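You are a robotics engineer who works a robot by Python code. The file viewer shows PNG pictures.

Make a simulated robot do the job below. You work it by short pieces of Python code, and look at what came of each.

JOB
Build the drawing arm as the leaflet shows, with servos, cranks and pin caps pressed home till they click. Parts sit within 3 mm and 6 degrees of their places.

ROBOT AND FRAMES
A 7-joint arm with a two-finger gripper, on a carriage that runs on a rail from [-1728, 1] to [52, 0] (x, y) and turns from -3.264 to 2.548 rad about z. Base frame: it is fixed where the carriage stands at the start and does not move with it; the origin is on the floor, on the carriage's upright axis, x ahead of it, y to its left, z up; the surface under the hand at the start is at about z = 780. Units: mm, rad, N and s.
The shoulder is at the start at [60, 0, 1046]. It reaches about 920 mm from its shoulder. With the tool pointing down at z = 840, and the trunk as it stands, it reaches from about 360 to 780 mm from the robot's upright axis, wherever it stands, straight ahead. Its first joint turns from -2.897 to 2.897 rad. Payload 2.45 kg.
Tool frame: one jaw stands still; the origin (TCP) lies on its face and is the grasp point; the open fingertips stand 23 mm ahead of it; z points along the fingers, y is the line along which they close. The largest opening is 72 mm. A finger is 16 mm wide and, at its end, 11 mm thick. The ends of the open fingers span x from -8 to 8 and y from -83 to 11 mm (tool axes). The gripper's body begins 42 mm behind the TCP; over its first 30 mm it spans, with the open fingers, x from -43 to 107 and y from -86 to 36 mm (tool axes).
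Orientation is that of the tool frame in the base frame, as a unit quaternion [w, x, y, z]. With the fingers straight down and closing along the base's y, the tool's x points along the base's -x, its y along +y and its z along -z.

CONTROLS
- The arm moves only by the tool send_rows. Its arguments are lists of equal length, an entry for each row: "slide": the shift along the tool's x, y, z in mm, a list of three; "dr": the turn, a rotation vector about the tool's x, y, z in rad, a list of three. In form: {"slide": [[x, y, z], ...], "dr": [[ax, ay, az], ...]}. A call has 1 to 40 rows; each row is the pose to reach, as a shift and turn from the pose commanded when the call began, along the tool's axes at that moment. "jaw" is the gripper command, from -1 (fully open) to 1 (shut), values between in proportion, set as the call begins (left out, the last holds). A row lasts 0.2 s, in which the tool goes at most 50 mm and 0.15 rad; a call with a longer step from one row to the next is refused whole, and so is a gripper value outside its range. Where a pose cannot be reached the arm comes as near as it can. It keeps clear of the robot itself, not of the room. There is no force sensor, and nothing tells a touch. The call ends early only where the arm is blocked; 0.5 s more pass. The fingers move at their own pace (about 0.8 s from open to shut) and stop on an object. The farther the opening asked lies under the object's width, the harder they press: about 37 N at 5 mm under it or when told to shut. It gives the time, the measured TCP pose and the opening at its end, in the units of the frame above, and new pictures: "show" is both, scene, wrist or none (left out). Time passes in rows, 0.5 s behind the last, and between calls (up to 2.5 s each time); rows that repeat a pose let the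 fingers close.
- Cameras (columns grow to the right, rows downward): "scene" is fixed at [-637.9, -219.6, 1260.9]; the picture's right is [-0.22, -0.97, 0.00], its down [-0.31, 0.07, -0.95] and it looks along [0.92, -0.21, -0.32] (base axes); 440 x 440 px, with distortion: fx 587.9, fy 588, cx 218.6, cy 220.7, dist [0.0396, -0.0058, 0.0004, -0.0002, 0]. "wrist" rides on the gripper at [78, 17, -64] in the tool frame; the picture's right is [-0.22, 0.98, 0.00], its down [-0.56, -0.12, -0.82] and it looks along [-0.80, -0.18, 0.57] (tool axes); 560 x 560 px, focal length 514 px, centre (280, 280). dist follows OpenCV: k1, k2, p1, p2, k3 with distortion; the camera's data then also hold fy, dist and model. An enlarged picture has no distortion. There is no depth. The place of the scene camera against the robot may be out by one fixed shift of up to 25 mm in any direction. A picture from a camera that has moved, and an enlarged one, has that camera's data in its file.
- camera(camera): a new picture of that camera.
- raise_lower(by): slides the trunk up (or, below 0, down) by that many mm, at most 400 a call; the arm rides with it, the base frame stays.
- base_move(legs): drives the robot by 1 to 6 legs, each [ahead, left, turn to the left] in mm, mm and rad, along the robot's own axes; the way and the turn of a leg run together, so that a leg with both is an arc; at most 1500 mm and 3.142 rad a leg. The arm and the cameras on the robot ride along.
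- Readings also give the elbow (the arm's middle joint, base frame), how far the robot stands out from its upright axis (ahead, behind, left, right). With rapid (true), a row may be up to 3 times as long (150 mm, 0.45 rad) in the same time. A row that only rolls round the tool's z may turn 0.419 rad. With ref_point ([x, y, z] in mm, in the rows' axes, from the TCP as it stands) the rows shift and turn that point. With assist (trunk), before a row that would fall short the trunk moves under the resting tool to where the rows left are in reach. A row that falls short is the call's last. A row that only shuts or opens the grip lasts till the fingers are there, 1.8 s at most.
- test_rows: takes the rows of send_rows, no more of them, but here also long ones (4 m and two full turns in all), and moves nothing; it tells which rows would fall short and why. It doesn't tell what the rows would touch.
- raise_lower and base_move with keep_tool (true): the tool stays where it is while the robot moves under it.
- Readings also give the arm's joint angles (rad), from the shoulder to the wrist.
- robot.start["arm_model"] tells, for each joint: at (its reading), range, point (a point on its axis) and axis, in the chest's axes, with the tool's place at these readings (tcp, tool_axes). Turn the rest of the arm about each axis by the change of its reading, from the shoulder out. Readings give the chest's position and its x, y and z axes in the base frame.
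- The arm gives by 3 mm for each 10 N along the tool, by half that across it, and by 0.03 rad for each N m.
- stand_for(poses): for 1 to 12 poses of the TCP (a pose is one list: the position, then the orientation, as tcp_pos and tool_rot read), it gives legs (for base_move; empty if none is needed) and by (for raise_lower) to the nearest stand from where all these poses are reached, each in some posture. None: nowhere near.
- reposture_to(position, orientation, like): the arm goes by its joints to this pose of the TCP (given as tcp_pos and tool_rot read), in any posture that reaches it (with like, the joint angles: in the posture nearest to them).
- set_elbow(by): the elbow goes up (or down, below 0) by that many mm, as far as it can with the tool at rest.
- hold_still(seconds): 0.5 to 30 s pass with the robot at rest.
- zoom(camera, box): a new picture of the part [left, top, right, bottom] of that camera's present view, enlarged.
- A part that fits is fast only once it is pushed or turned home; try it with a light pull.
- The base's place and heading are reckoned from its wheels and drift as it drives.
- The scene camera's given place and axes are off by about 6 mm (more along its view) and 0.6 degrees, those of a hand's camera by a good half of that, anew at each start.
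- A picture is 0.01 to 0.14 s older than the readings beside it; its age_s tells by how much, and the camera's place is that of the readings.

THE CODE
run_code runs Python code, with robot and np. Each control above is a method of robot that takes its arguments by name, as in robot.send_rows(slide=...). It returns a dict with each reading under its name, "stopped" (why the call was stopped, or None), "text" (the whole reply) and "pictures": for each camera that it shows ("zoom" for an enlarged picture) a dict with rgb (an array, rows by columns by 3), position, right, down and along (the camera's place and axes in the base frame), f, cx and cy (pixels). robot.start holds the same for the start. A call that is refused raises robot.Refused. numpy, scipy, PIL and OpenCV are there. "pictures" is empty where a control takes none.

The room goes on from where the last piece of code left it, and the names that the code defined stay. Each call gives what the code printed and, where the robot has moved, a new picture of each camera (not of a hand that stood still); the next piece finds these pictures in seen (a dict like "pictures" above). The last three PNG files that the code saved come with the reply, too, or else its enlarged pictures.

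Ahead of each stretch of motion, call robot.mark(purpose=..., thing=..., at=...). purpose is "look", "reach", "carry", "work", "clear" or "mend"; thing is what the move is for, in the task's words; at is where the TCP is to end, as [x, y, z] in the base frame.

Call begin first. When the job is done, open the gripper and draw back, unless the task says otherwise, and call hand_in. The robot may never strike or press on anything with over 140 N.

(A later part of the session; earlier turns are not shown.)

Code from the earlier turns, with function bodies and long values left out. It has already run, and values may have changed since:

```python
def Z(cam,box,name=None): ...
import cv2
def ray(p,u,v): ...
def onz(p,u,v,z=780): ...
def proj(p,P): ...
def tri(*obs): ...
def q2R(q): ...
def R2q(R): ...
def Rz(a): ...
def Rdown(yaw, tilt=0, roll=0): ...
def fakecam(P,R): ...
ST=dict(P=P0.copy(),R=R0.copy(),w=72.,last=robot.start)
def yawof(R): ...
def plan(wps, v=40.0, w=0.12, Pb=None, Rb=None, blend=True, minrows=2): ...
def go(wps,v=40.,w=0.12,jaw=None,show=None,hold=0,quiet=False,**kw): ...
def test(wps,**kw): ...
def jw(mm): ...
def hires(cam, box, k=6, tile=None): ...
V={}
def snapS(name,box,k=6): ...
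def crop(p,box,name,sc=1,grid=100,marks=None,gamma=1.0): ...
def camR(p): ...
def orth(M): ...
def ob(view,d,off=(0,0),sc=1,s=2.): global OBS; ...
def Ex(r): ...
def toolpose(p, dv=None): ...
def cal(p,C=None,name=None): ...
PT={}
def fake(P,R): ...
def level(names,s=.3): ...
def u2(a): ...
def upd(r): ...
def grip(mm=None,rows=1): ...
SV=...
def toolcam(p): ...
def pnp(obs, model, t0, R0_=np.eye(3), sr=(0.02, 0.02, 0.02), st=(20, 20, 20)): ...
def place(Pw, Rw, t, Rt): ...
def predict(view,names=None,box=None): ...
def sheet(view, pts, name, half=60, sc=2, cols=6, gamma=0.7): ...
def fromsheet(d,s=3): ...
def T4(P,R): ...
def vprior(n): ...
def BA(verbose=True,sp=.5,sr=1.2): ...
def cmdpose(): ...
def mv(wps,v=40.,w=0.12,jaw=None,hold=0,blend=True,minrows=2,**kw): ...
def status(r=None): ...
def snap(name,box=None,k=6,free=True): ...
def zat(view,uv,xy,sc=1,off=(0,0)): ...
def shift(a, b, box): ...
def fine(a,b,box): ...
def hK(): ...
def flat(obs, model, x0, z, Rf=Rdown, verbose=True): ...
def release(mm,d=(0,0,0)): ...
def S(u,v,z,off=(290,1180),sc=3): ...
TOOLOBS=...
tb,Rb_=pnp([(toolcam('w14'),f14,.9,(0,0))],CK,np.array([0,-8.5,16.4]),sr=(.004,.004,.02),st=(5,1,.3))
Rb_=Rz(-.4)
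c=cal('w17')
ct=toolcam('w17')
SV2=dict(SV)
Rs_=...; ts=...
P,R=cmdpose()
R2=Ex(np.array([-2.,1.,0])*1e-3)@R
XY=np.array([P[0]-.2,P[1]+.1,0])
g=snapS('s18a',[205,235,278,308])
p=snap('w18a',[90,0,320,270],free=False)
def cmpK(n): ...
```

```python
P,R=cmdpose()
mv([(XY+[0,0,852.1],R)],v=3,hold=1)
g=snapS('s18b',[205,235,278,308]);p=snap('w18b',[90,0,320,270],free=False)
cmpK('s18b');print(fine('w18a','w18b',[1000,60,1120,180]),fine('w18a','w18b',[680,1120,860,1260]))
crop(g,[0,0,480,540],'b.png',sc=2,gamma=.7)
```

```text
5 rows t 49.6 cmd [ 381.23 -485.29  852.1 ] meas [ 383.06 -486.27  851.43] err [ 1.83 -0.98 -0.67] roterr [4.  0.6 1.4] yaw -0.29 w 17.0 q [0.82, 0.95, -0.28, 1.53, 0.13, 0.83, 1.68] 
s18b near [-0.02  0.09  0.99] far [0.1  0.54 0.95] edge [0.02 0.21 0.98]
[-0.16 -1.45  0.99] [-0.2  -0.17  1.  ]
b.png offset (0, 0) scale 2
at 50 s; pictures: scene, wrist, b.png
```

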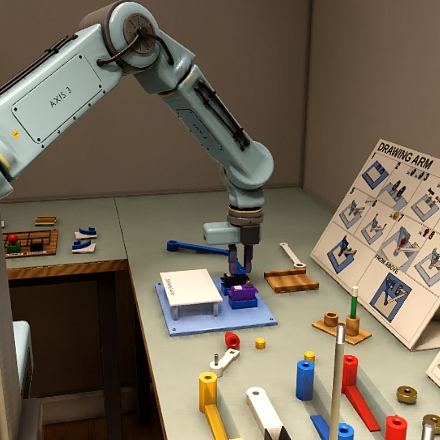

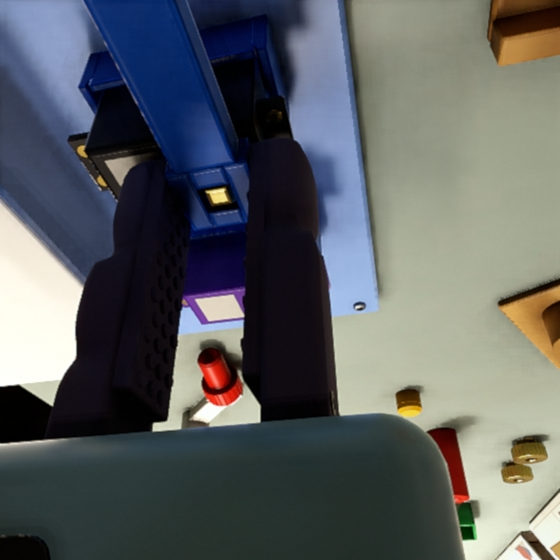

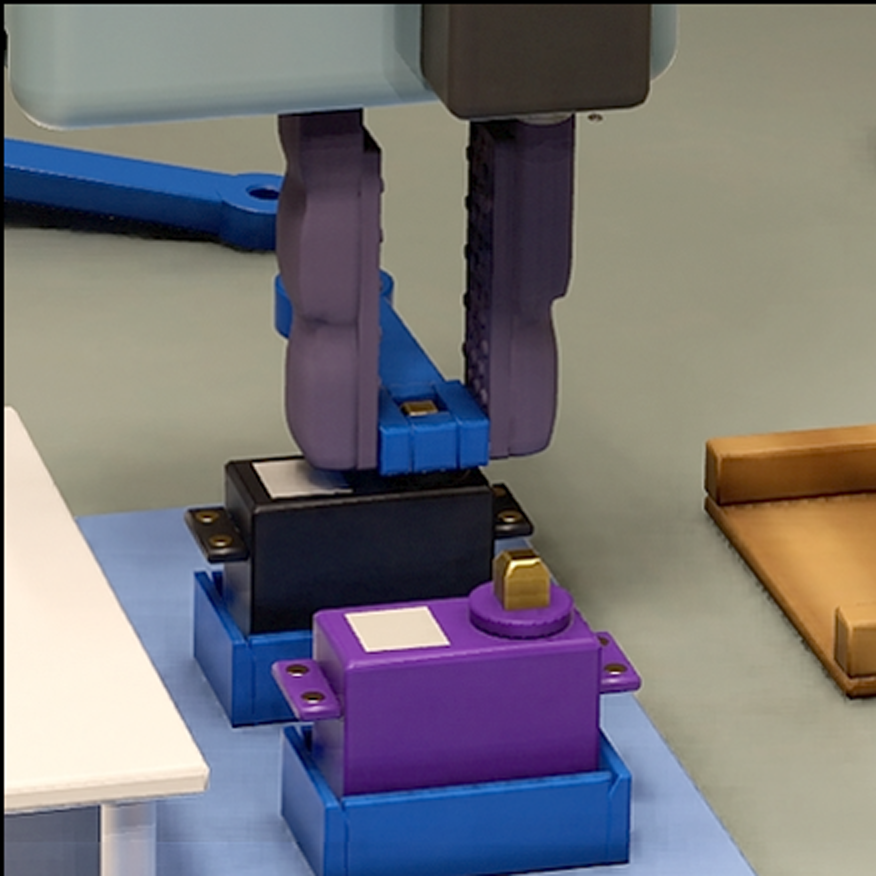

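```python
def step(d,R=None):
    P,R0_=cmdpose();sl=(R0_.T@np.array(d,float)).tolist()
    r=upd(robot.send_rows(slide=[sl],dr=[[0,0,0]]));ST['C']=ST['C']@T4(sl,np.eye(3));status(r);return r
for dz in (.6,.6,.6):
    step((0,0,dz))
    snapS('tmp',[205,235,278,308]);f=fine('s18a','tmp',[88,250,126,284]);print('    rise',-f[1]/2.93)
    if -f[1]/2.93>.6: break
crop(V['tmp'],[0,0,480,540],'b.png',sc=2,gamma=.7)
```

```text
t 50.1 cmd [ 381.23 -485.29  852.7 ] meas [ 382.7  -486.18  852.93] err [ 1.47 -0.89  0.23] roterr [3.3 0.6 2.3] yaw -0.24 w 17.0 q [0.82, 0.95, -0.28, 1.53, 0.13, 0.84, 1.68] 
    rise 1.460802514398464
b.png offset (0, 0) scale 2
at 50 s; pictures: scene, wrist, b.png
```

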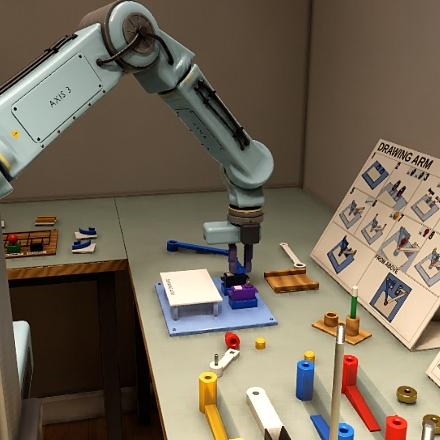

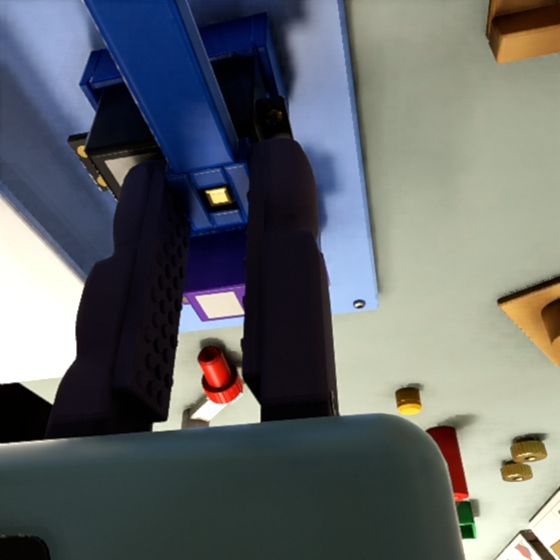

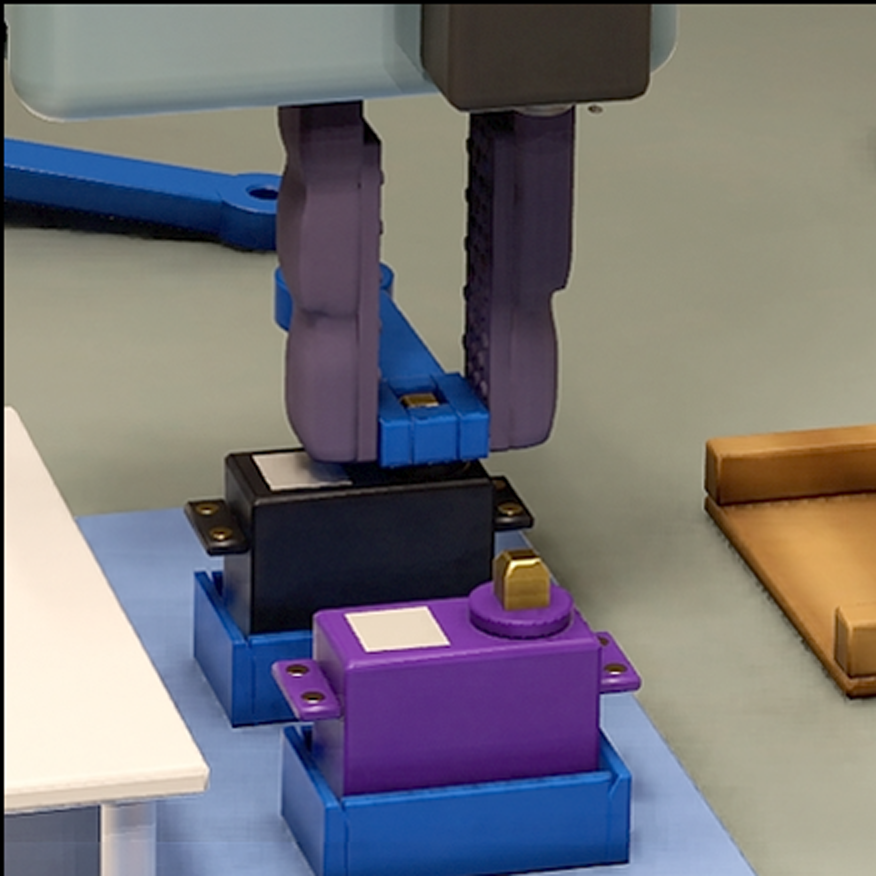

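```python
P,R=cmdpose()
robot.mark(purpose='mend',thing='black servo',at=[XY[0],XY[1],851.2])
R2=Ex(np.array([-2.,0,-1.])*1e-3)@R
mv([(XY+[0,0,868],R2)],v=6)
snapS('tmp',[205,235,278,308]);print(fine('s18a','tmp',[88,250,126,284])/2.93)
robot.mark(purpose='work',thing='black servo',at=[XY[0],XY[1],851.2])
mv([(XY+[0,0,833.5],R2)],v=5,hold=1)
g=snapS('s19a',[205,235,278,308]);p=snap('w19a',[90,0,320,270],free=False)
cmpK('s19a');print(fine('w18a','w19a',[1000,60,1120,180]),fine('w18a','w19a',[680,1120,860,1260]))
crop(g,[0,0,480,540],'b.png',sc=2,gamma=.7)
```

```text
5 rows t 51.3 cmd [ 381.23 -485.29  868.  ] meas [ 382.95 -486.88  867.74] err [ 1.72 -1.59 -0.26] roterr [4.8 2.2 3. ] yaw -0.26 w 17.0 q [0.81, 0.92, -0.29, 1.53, 0.12, 0.87, 1.67] 
[ -0.33 -16.35   0.33]
10 rows t 53.4 cmd [ 381.23 -485.29  833.5 ] meas [ 381.98 -485.96  850.09] err [ 0.75 -0.67 16.59] roterr [-0.2 -3.   2. ] yaw -0.31 w 17.0 q [0.81, 0.95, -0.28, 1.52, 0.14, 0.83, 1.67] 
s19a near [0.06 0.27 0.97] far [0.1  1.35 0.96] edge [0.54 0.8  0.95]
[-9.88 10.4   0.91] [-0.03  1.23  1.  ]
b.png offset (0, 0) scale 2
at 53 s; pictures: scene, wrist, b.png
```

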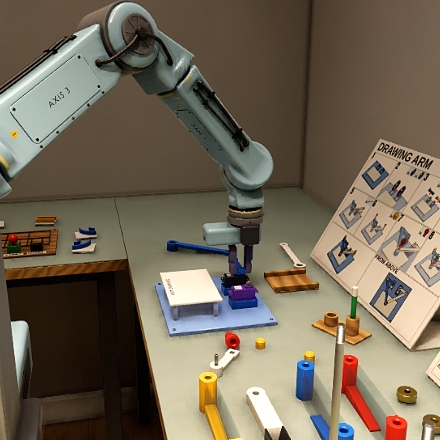

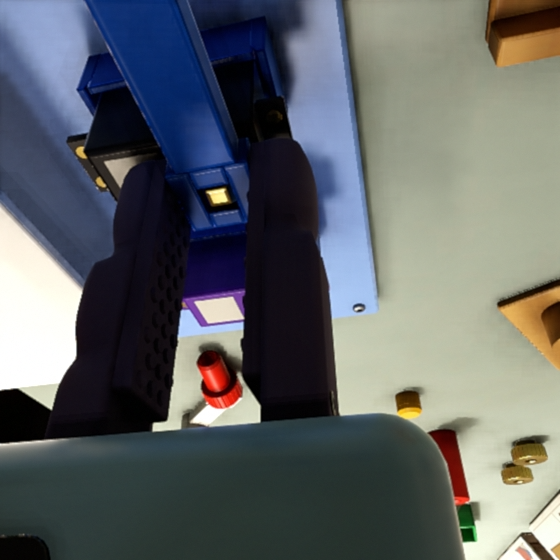

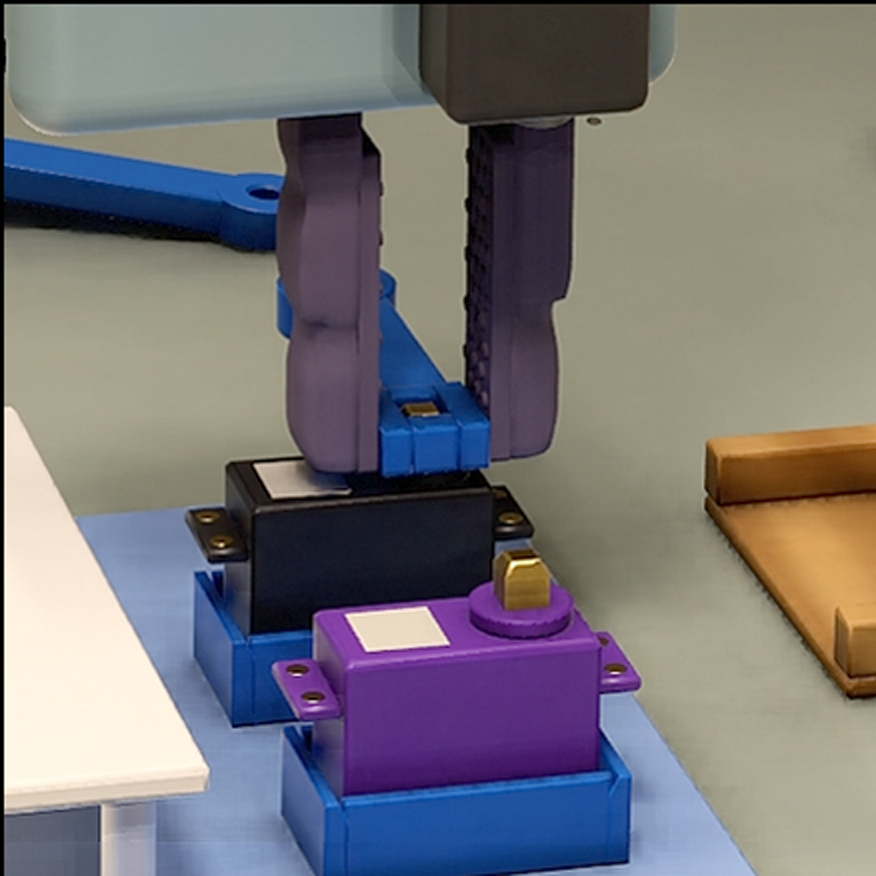

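```python
def rep(n):
    snapS(n,[205,235,278,308]);snap('w'+n,[90,0,320,270],free=False)
    a=fine('s19a',n,[88,250,126,284]);b=fine('s19a',n,[246,240,272,272])
    print('    near',a,'far',b,'wrist socket',fine('w19a','w'+n,[1000,60,1120,180]),'shaft',fine('w19a','w'+n,[680,1120,860,1260]))
P,R=cmdpose()
for i,z in enumerate((846.6,851.3,852.7)):
    mv([(XY+[0,0,z],R)],v=5,minrows=1);rep('t%d'%i)
crop(V['t2'],[0,0,480,540],'b.png',sc=2,gamma=.7)
```

```text
5 rows t 54.5 cmd [ 381.23 -485.29  846.6 ] meas [ 381.9  -485.94  850.31] err [ 0.66 -0.65  3.71] roterr [-2.  -3.3  1.3] yaw -0.36 w 17.0 q [0.81, 0.95, -0.28, 1.53, 0.15, 0.82, 1.67] 
    near [ 0.17 -0.25  0.98] far [-0.02 -0.55  0.96] wrist socket [-1.58 -2.94  0.97] shaft [0.21 0.11 1.  ]
3 rows t 55.2 cmd [ 381.23 -485.29  851.3 ] meas [ 382.2  -485.45  851.75] err [ 0.96 -0.16  0.45] roterr [-5.7  1.   2.5] yaw -0.28 w 17.0 q [0.81, 0.94, -0.29, 1.54, 0.15, 0.82, 1.68] 
    near [-1.06 -0.2   0.98] far [-1.02 -0.95  0.99] wrist socket [ 4.8  -9.31  0.94] shaft [ 0.36 -0.04  1.  ]
2 rows t 55.8 cmd [ 381.23 -485.29  852.7 ] meas [ 382.87 -486.17  852.79] err [ 1.64 -0.88  0.09] roterr [-4.3  1.7  2.7] yaw -0.27 w 17.0 q [0.81, 0.94, -0.29, 1.54, 0.14, 0.82, 1.68] 
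    near [-1.02 -3.89  0.99] far [-0.68 -4.49  0.96] wrist socket [  6.38 -25.8    0.93] shaft [0.37 0.   1.  ]
b.png offset (0, 0) scale 2
at 56 s; pictures: scene, wrist, b.png
```

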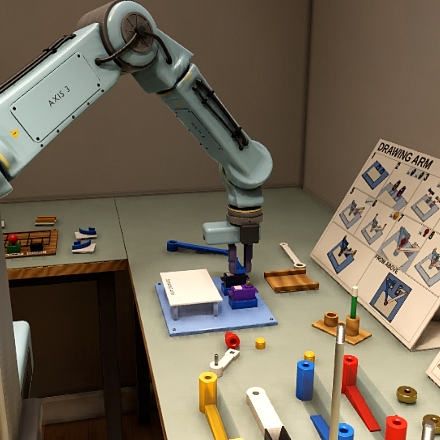

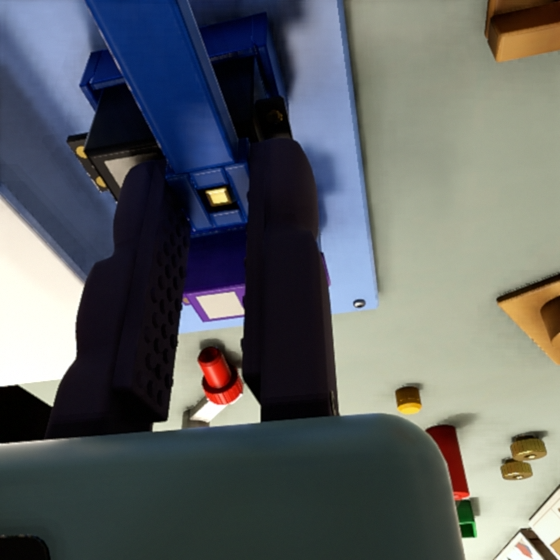

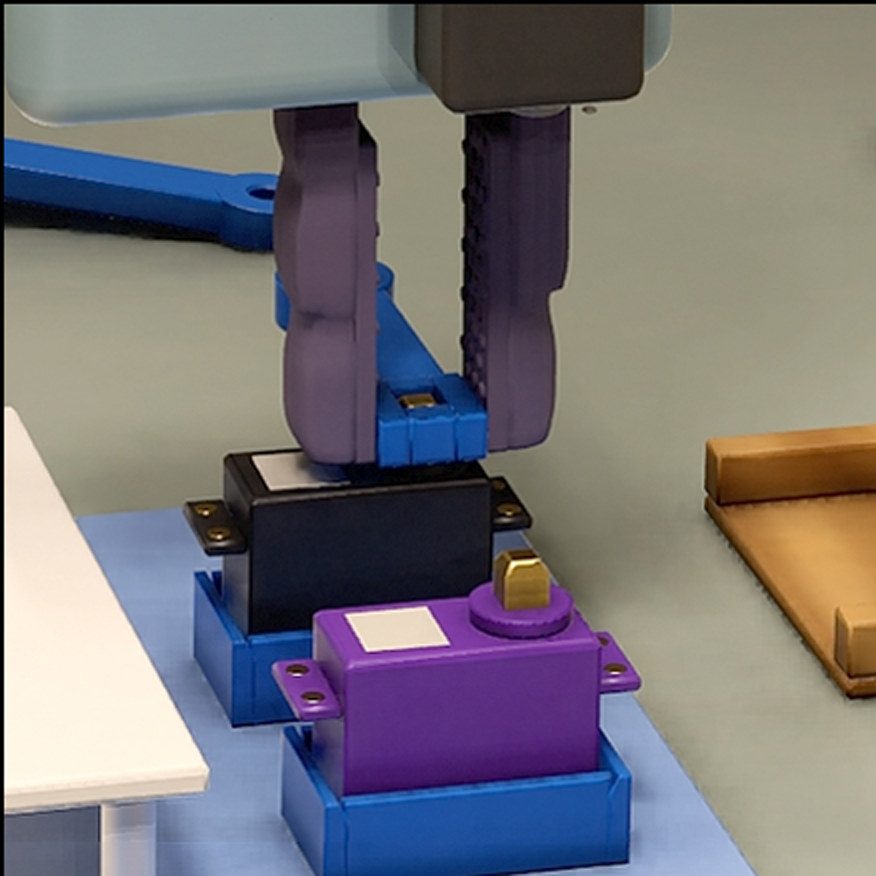

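```python
P,R=cmdpose()
robot.mark(purpose='mend',thing='black servo',at=[XY[0],XY[1],851.2])
R2=Ex(np.array([2.,0,0])*1e-3)@R;XY=np.array([381.4,-485.35,0])
mv([(XY+[0,0,878],R2)],v=9)
robot.mark(purpose='work',thing='black servo',at=[XY[0],XY[1],851.2])
mv([(XY+[0,0,856],R2),(XY+[0,0,848.8],R2)],v=5,hold=1)
g=snapS('s20a',[205,235,278,308]);p=snap('w20a',[90,0,320,270],free=False)
cmpK('s20a');print('vs16a',fine('w16a','w20a',[1000,60,1120,180]),'vs18a',fine('w18a','w20a',[1000,60,1120,180]))
crop(g,[0,0,480,540],'b.png',sc=2,gamma=.7)
```

```text
5 rows t 57.0 cmd [ 381.4  -485.35  878.  ] meas [ 383.39 -485.91  878.81] err [ 1.99 -0.56  0.81] roterr [-6.3  1.1  2.5] yaw -0.28 w 17.0 q [0.81, 0.9, -0.28, 1.53, 0.09, 0.87, 1.7] 
9 rows t 58.9 cmd [ 381.4  -485.35  848.8 ] meas [ 382.39 -486.22  851.24] err [ 0.99 -0.87  2.44] roterr [-4.6  1.5  1.6] yaw -0.33 w 17.0 q [0.82, 0.94, -0.27, 1.53, 0.12, 0.82, 1.7] 
s20a near [ 0.42 -0.2   0.97] far [0.65 0.75 0.96] edge [0.57 0.16 0.97]
vs16a [-9.15 -2.62  0.93] vs18a [-12.65   6.21   0.9 ]
b.png offset (0, 0) scale 2
at 59 s; pictures: scene, wrist, b.png
```

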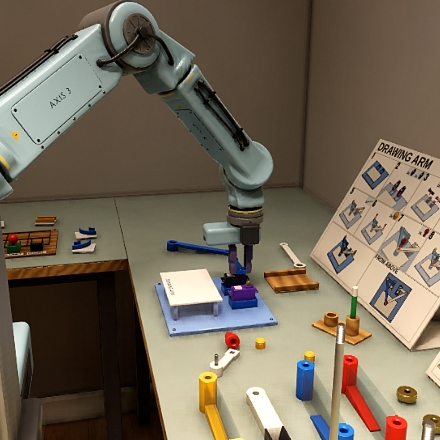

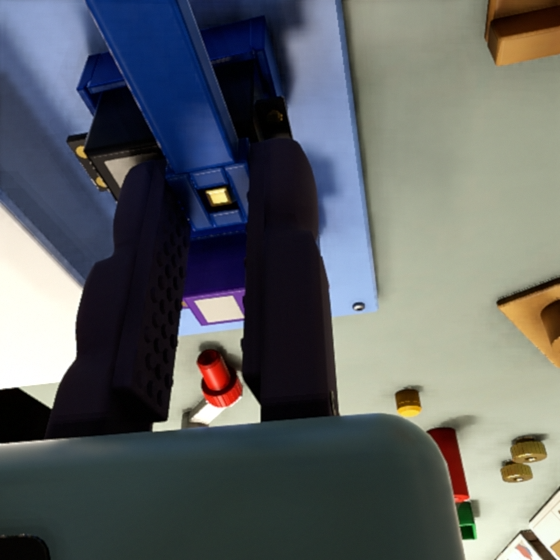

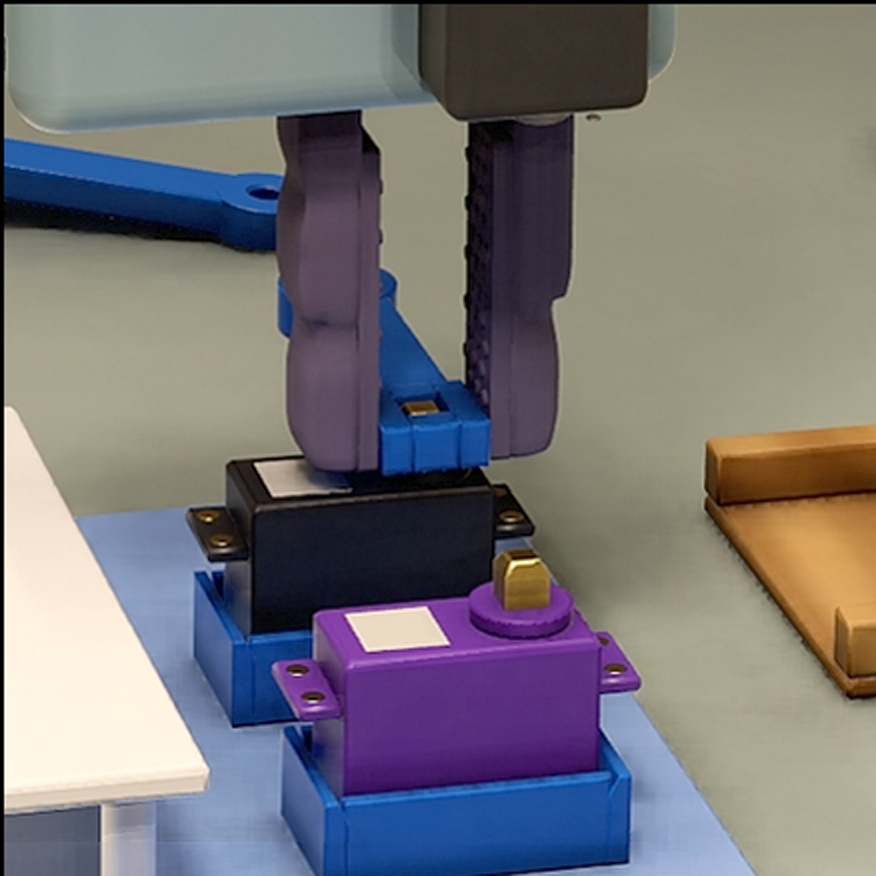

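```python
P,R=cmdpose()
mv([(XY+[0,0,852.9],R)],v=3,minrows=1)
g=snapS('s20b',[205,235,278,308]);p=snap('w20b',[90,0,320,270],free=False)
cmpK('s20b');print(fine('w20a','w20b',[1000,60,1120,180]))
for n in('w16a','w16b','w18a','w18b','w19a','wt0','wt1','wt2','w20a','w20b'):
    print(n,'label',fine('w18a',n,[70,940,170,1040]),'tab',fine('w18a',n,[1120,540,1200,620]),'bar',fine('w18a',n,[820,800,980,1000]),'sockFR',fine('w18a',n,[1000,60,1120,180]),'sockFL',fine('w18a',n,[2,300,90,560]))
crop(g,[0,0,480,540],'b.png',sc=2,gamma=.7)
```

```text
3 rows t 59.6 cmd [ 381.4  -485.35  852.9 ] meas [ 382.45 -486.19  851.58] err [ 1.05 -0.84 -1.32] roterr [-5.3  2.6  1.5] yaw -0.34 w 17.0 q [0.82, 0.94, -0.27, 1.53, 0.12, 0.82, 1.7] 
s20b near [ 0.32 -0.74  0.97] far [0.59 0.16 0.97] edge [ 0.73 -0.19  0.97]
[-0.31 -2.08  0.98]
w16a label [-0.39  1.22  1.  ] tab [-4.63 -0.28  0.93] bar [-1.09 -0.03  1.  ] sockFR [-3.29  9.44  0.93] sockFL [-0.21  5.86  0.9 ]
w16b label [ 0.3  -0.45  1.  ] tab [-1.91 -0.83  0.95] bar [-0.51 -0.25  0.99] sockFR [ -5.38 -12.66   0.93] sockFL [  2.91 -17.12   0.94]
w18a label [ 0. -0.  1.] tab [-0.  0.  1.] bar [-0. -0.  1.] sockFR [-0.  0.  1.] sockFL [ 0.28 -0.    1.  ]
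w18b label [-0.17 -0.95  1.  ] tab [-0.01 -0.03  1.  ] bar [0.01 0.05 1.  ] sockFR [-0.16 -1.45  0.99] sockFL [ 0.24 -2.27  0.96]
w19a label [-4.08  3.55  1.  ] tab [-9.47  0.15  0.88] bar [0.36 0.43 0.99] sockFR [-9.88 10.4   0.91] sockFL [0.18 9.91 0.67]
wt0 label [-4.18  2.34  1.  ] tab [-10.1   -0.14   0.85] bar [0.91 0.69 0.99] sockFR [-11.69   7.69   0.88] sockFL [0.24 8.   0.68]
wt1 label [-3.64  1.76  1.  ] tab [-2.13  1.11  0.97] bar [1.15 0.64 0.99] sockFR [-4.8   0.94  0.96] sockFL [-0.18  5.22  0.83]
wt2 label [-3.37  1.89  1.  ] tab [-0.2   0.03  0.9 ] bar [1.26 0.68 0.99] sockFR [ -3.03 -14.76   0.97] sockFL [  5.51 -13.13   0.91]
w20a label [-3.93  1.72  1.  ] tab [-10.68  -0.25   0.84] bar [1.19 0.78 0.99] sockFR [-12.65   6.21   0.9 ] sockFL [27.29  1.07  0.67]
w20b label [-4.07  1.41  1.  ] tab [-10.56  -0.42   0.83] bar [1.33 0.78 0.99] sockFR [-13.18   4.21   0.87] sockFL [23.44  0.02  0.67]
b.png offset (0, 0) scale 2
at 60 s; pictures: scene, wrist, b.png
```

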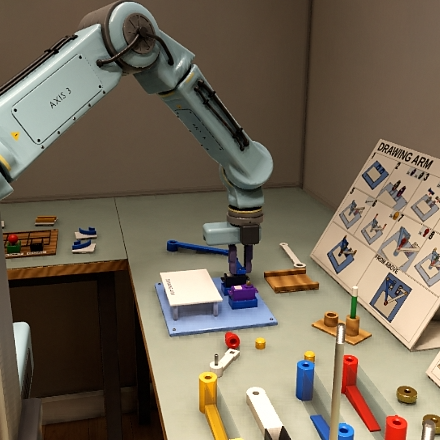

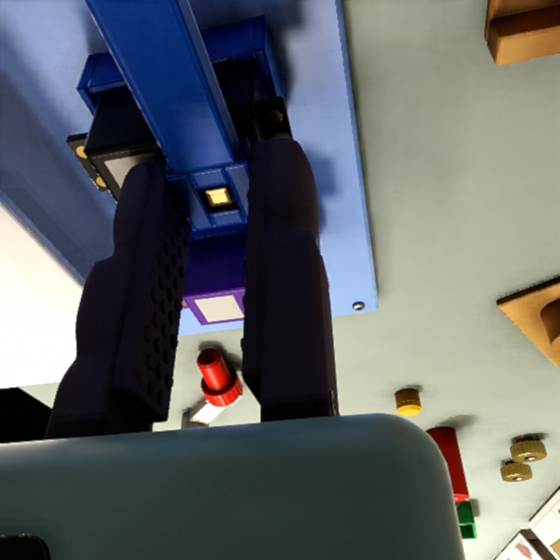

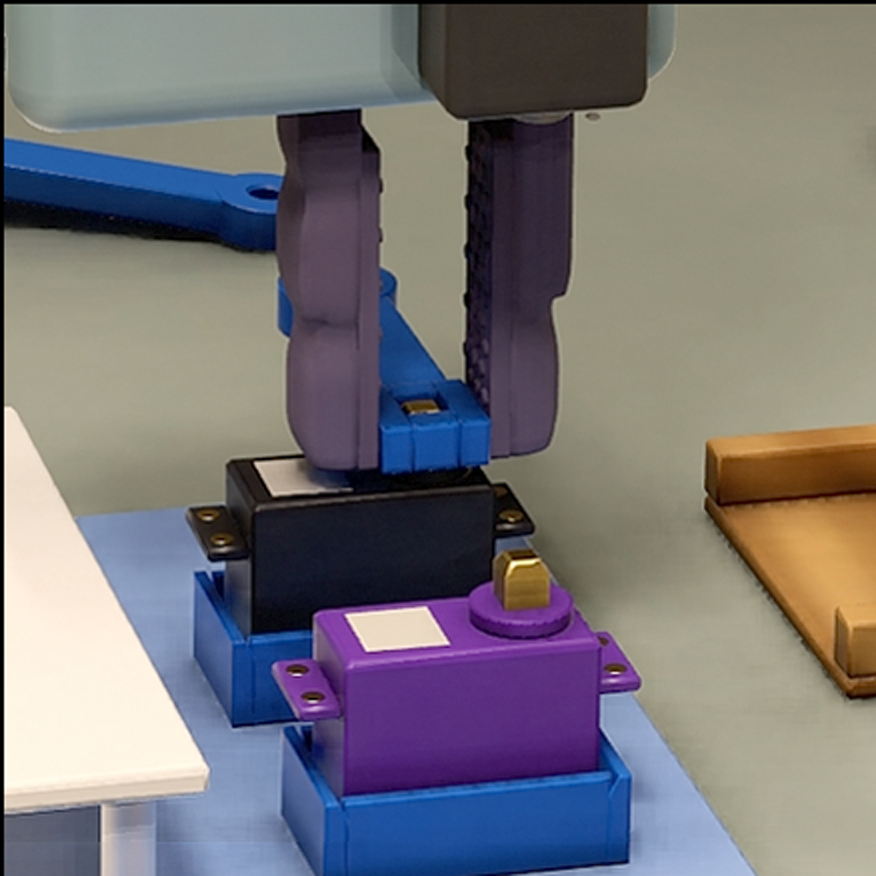

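```python
step((0,0,.6))
g=snapS('s20c',[205,235,278,308]);p=snap('w20c',[90,0,320,270],free=False)
cmpK('s20c');print(fine('w20a','w20c',[1000,60,1120,180]))
crop(g,[0,0,480,540],'b.png',sc=2,gamma=.7)
```

```text
t 59.9 cmd [ 381.4  -485.35  853.5 ] meas [ 382.03 -485.8   852.6 ] err [ 0.63 -0.45 -0.9 ] roterr [-4.8  3.1  2.1] yaw -0.31 w 17.0 q [0.82, 0.94, -0.27, 1.53, 0.12, 0.83, 1.7] 
s20c near [ 0.39 -4.09  0.98] far [ 0.72 -3.25  0.96] edge [ 0.58 -3.73  0.97]
[  0.45 -18.36   0.99]
b.png offset (0, 0) scale 2
at 60 s; pictures: scene, wrist, b.png
```

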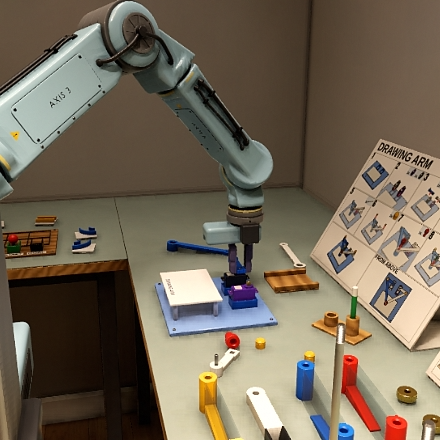

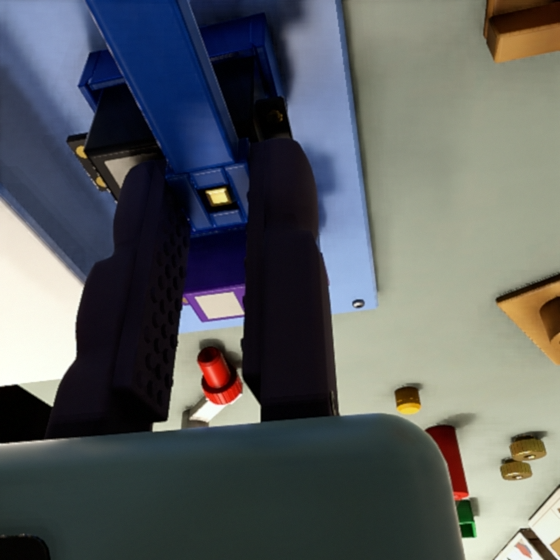

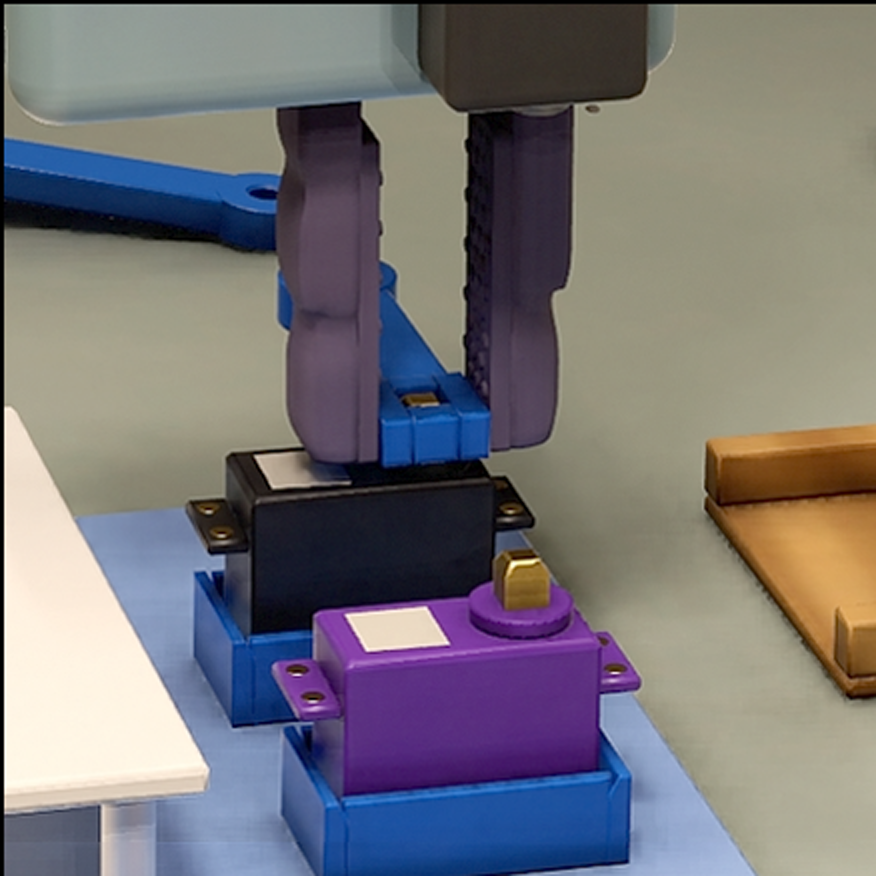

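```python
for i in range(6):
    r=step((0,0,.45))
    snapS('tmp',[205,235,278,308]);a=fine('s15g','tmp',[88,250,126,284]);b=fine('s15g','tmp',[246,240,272,272])
    print('    cmd %.2f rise %.2f'%(cmdpose()[0][2],-(a[1]+b[1])/2/2.93),a,b,r['joint angles'],ST['P'])
crop(V['tmp'],[0,0,480,540],'b.png',sc=2,gamma=.7)
```

```text
t 60.4 cmd [ 381.4  -485.35  853.95] meas [ 383.   -486.43  854.02] err [ 1.6  -1.08  0.07] roterr [-5.4  2.3  2.5] yaw -0.29 w 17.0 q [0.82, 0.94, -0.27, 1.53, 0.12, 0.83, 1.7] 
    cmd 853.95 rise 1.97 [ 0.37 -6.24  0.97] [ 0.82 -5.3   0.96] [0.819, 0.939, -0.271, 1.532, 0.115, 0.827, 1.695] [ 383.91 -486.96  854.33]
t 60.7 cmd [ 381.4  -485.35  854.4 ] meas [ 383.05 -486.43  854.02] err [ 1.65 -1.08 -0.38] roterr [-5.4  2.4  2.6] yaw -0.28 w 17.0 q [0.82, 0.94, -0.27, 1.53, 0.12, 0.83, 1.7] 
    cmd 854.40 rise 2.15 [ 0.22 -6.72  0.97] [ 0.56 -5.88  0.97] [0.819, 0.939, -0.271, 1.532, 0.115, 0.827, 1.695] [ 383.9  -486.97  854.34]
t 61.1 cmd [ 381.4  -485.35  854.85] meas [ 381.7  -486.27  854.38] err [ 0.3  -0.92 -0.47] roterr [-4.9  1.2  1.3] yaw -0.35 w 17.0 q [0.82, 0.94, -0.27, 1.53, 0.12, 0.83, 1.7] 
    cmd 854.85 rise 2.89 [ 0.58 -8.83  0.97] [ 0.93 -8.13  0.98] [0.817, 0.937, -0.272, 1.532, 0.115, 0.829, 1.695] [ 382.1  -486.43  854.16]
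t 61.7 cmd [ 381.4  -485.35  855.3 ] meas [ 382.75 -486.3   854.15] err [ 1.35 -0.95 -1.15] roterr [-4.1  4.1  1.6] yaw -0.34 w 17.0 q [0.82, 0.94, -0.27, 1.53, 0.11, 0.83, 1.7] 
    cmd 855.30 rise 3.82 [  0.52 -11.54   0.94] [  0.88 -10.82   0.97] [0.817, 0.935, -0.272, 1.532, 0.113, 0.831, 1.695] [ 382.6  -487.11  853.4 ]
t 62.0 cmd [ 381.4  -485.35  855.75] meas [ 382.75 -486.36  854.15] err [ 1.35 -1.01 -1.6 ] roterr [-4.1  4.2  1.7] yaw -0.33 w 17.0 q [0.82, 0.94, -0.27, 1.53, 0.11, 0.83, 1.7] 
    cmd 855.75 rise 3.95 [  0.58 -11.96   0.97] [  0.99 -11.21   0.97] [0.817, 0.935, -0.272, 1.532, 0.113, 0.831, 1.695] [ 382.59 -487.12  853.4 ]
t 62.6 cmd [ 381.4  -485.35  856.2 ] meas [ 382.25 -486.01  855.93] err [ 0.85 -0.66 -0.27] roterr [-5.4  2.7  2. ] yaw -0.32 w 17.0 q [0.82, 0.93, -0.27, 1.53, 0.11, 0.83, 1.7] 
    cmd 856.20 rise 4.61 [  0.68 -13.91   0.96] [  1.04 -13.1    0.98] [0.817, 0.934, -0.272, 1.532, 0.113, 0.833, 1.695] [ 383.69 -486.02  855.76]
b.png offset (0, 0) scale 2
at 63 s; pictures: scene, wrist, b.png
```

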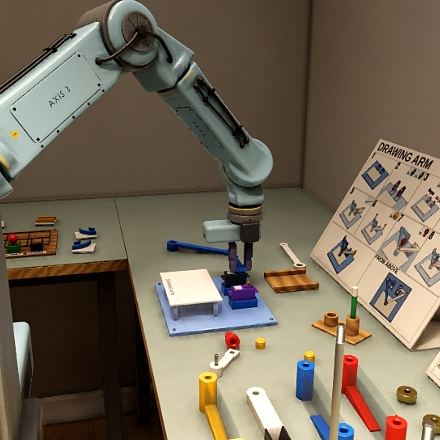

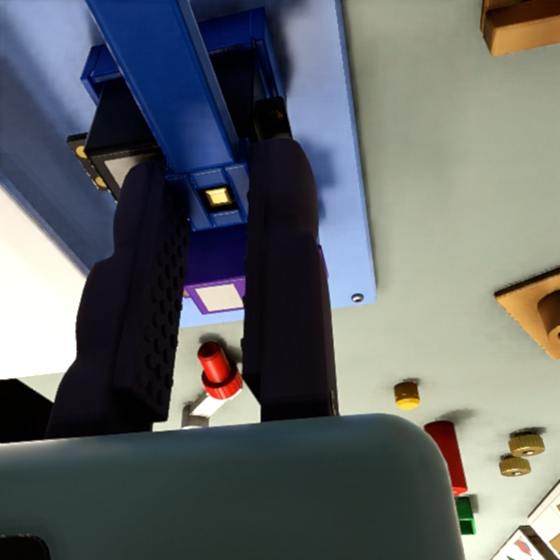

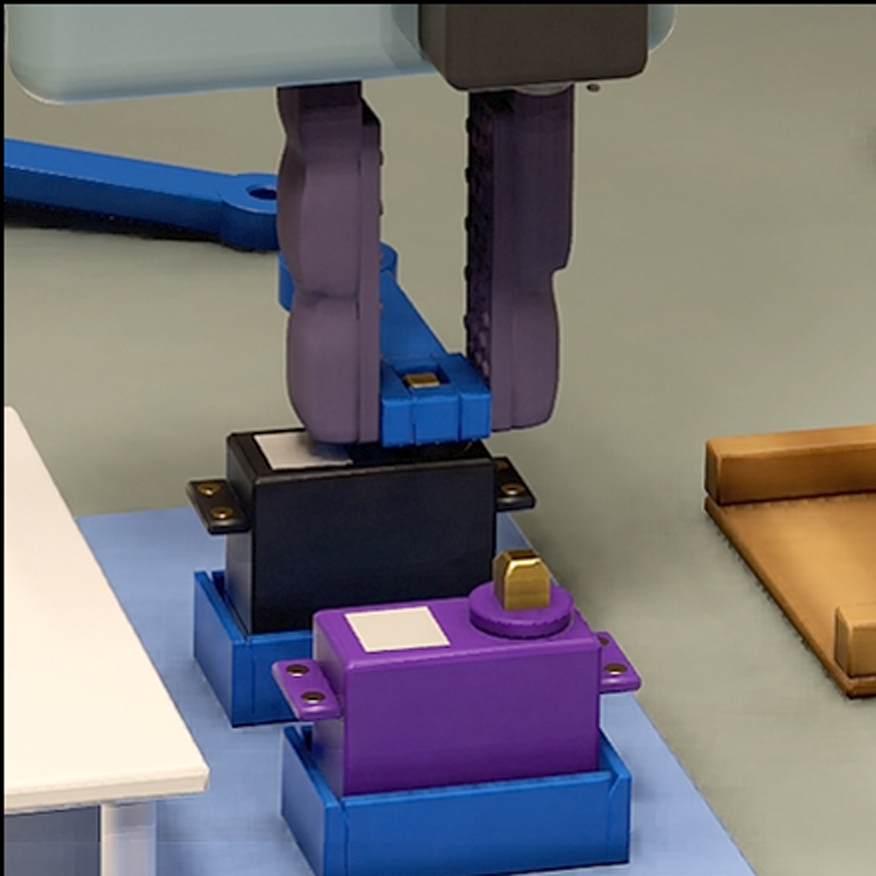

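```python
def fineX(a,b,box,m=70):
    # box in a's pixels; handles different crop offsets of the scene camera
    off=np.array([V[b]['cx']-V[a]['cx'],V[b]['cy']-V[a]['cy']])
    l,t,r_,bb=box;A=cv2.cvtColor(V[a]['rgb'][t:bb,l:r_],cv2.COLOR_RGB2GRAY).astype(np.float32)
    o=np.round(off).astype(int);l2=max(l+o[0]-m,0);t2=max(t+o[1]-m,0)
    B=cv2.cvtColor(V[b]['rgb'][t2:bb+o[1]+m,l2:r_+o[0]+m],cv2.COLOR_RGB2GRAY).astype(np.float32)
    M=cv2.matchTemplate(B,A,cv2.TM_CCOEFF_NORMED);_,s,_,(x,y)=cv2.minMaxLoc(M)
    def sub(m_,c,p): d=m_-2*c+p;return 0 if d==0 else .5*(m_-p)/d
    dx=sub(M[y,x-1],M[y,x],M[y,x+1]) if 0<x<M.shape[1]-1 else 0;dy=sub(M[y-1,x],M[y,x],M[y+1,x]) if 0<y<M.shape[0]-1 else 0
    return np.array([x+dx+l2-l-off[0],y+dy+t2-t-off[1],s])
for n in('s6g','s7g','s9g','s11g','s12a','s12b','s13g','s15g','s16a','s18a','s19a','t0','t1','s20a'):
    print(n,'black tab',fineX('s15g',n,[88,250,126,284],8),'label',fineX('s15g',n,[120,225,150,252],8),'socket',fineX('s15g',n,[92,300,128,368],8),'| purple tab',fineX('s15g',n,[132,326,172,364],8),'far',fineX('s15g',n,[298,312,324,350],8),'socket',fineX('s15g',n,[136,380,176,436],8))
```

```text
s6g black tab [-0.16  0.12  0.97] label [-0.28  0.08  0.96] socket [-0.02  0.04  0.99] | purple tab [-7.38  0.7   0.23] far [-6.2  -8.23  0.74] socket [-0.   -0.43  0.89]
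s7g black tab [-0.15  0.11  0.97] label [-0.28  0.08  0.96] socket [-0.02  0.05  0.99] | purple tab [-7.27  0.7   0.22] far [-6.19 -8.23  0.74] socket [-0.   -0.43  0.89]
s9g black tab [0.05 0.24 0.97] label [0.17 0.1  0.98] socket [0.09 0.05 0.98] | purple tab [ 6.3  -0.64  0.21] far [ 7.74 -7.69  0.5 ] socket [-0.   -0.75  0.88]
s11g black tab [-0.1   0.09  0.96] label [-0.07  0.01  0.98] socket [-0.08  0.12  0.99] | purple tab [ 8.   -0.42  0.25] far [5.02 5.47 0.7 ] socket [ 0.03 -0.29  0.92]
s12a black tab [-0.07  0.09  0.94] label [-0.09  0.05  0.98] socket [-0.06  0.1   0.99] | purple tab [-0.16 -0.12  0.93] far [-0.26 -0.07  0.88] socket [ 0.01 -0.01  0.98]
s12b black tab [-0.07  0.09  0.94] label [-0.08  0.05  0.98] socket [-0.06  0.09  0.99] | purple tab [-0.13 -0.1   0.92] far [-0.2  -0.06  0.89] socket [ 0.02 -0.02  0.98]
s13g black tab [-0.15  0.61  0.96] label [0.09 0.45 0.98] socket [0.27 0.53 0.85] | purple tab [0.03 0.55 0.86] far [0.3  0.55 0.95] socket [0.15 1.04 0.95]
s15g black tab [-0.01  0.01  1.  ] label [-0.    0.01  1.  ] socket [-0.01  0.01  1.  ] | purple tab [-0.01  0.    1.  ] far [ 0.01 -0.    1.  ] socket [-0.02  0.    1.  ]
s16a black tab [0.38 0.08 0.98] label [0.35 0.27 0.95] socket [ 0.   -0.01  1.  ] | purple tab [-0.01  0.    1.  ] far [-0.  0.  1.] socket [-0.02  0.01  1.  ]
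s18a black tab [-0.06  0.68  0.97] label [-0.21  0.78  0.96] socket [-0.02  0.    1.  ] | purple tab [-0.  0.  1.] far [-0.01  0.01  1.  ] socket [-0.02  0.01  1.  ]
s19a black tab [0.06 0.27 0.97] label [0.38 0.64 0.94] socket [-0.01 -0.    1.  ] | purple tab [-0.01  0.    1.  ] far [-0.01  0.01  1.  ] socket [-0.02  0.01  1.  ]
t0 black tab [0.27 0.01 0.98] label [0.24 0.21 0.96] socket [-0.01  0.    1.  ] | purple tab [-0.01  0.    1.  ] far [-0.01  0.01  1.  ] socket [-0.02  0.01  1.  ]
t1 black tab [-0.96  0.06  0.98] label [-1.11  0.21  0.96] socket [-0.04  0.    0.99] | purple tab [-0.  0.  1.] far [-0.01  0.01  1.  ] socket [-0.02  0.01  1.  ]
s20a black tab [ 0.42 -0.2   0.97] label [0.39 0.02 0.96] socket [ 0. -0.  1.] | purple tab [-0.  0.  1.] far [-0.    0.01  1.  ] socket [-0.02  0.01  1.  ]
at 63 s; pictures: none, as the robot has not moved
```

```python
P,R=cmdpose()
robot.mark(purpose='mend',thing='black servo',at=[392.7,-459.5,834])
mv([(XY+[0,0,850.6],R)],v=4,hold=1)
release(32,(0,-.8,.5))
P,R=cmdpose();Rs=Rdown(89.7);Ps=np.array([392.7,-459.3,834.])
mv([(P+[0,-1,10],R),(P+[2,3,24],Rdown(12)),(Ps+[-1,-3,40],Rdown(70)),(Ps+[0,0,32],Rs)],v=20,hold=1)
p=snap('w21',[0,0,400,300]);g=snapS('s21',[205,235,278,308]);cmpK('s21')
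crop(p,[0,0,2400,1800],'a.png',sc=.55,gamma=.7);crop(g,[0,0,480,540],'b.png',sc=2.5,gamma=.7)
```

```text
4 rows t 63.6 cmd [ 381.4  -485.35  850.6 ] meas [ 382.84 -486.01  851.85] err [ 1.44 -0.66  1.25] roterr [-3.4  2.8  2.4] yaw -0.29 w 17.0 q [0.82, 0.94, -0.27, 1.53, 0.12, 0.83, 1.69] 
t 64.4 cmd [ 381.4  -486.15  851.1 ] meas [ 382.69 -486.09  851.54] err [1.29 0.06 0.44] roterr [-4.1  2.5  2.6] yaw -0.28 w 31.7 q [0.82, 0.94, -0.27, 1.53, 0.12, 0.82, 1.69] 
17 rows t 67.9 cmd [ 392.7 -459.3  866. ] meas [ 392.91 -459.53  865.44] err [ 0.21 -0.23 -0.56] roterr [-0.6  1.3 -0.9] yaw 89.65 w 31.7 q [1.02, 0.88, 0.11, 1.6, -0.35, 0.78, 0.54] 
s21 near [-0.99  0.15  0.97] far [-0.99  0.42  0.95] edge [-0.93  0.18  0.98]
a.png offset (0, 0) scale 0.55
b.png offset (0, 0) scale 2.5
at 68 s; pictures: scene, wrist, a.png, b.png
```

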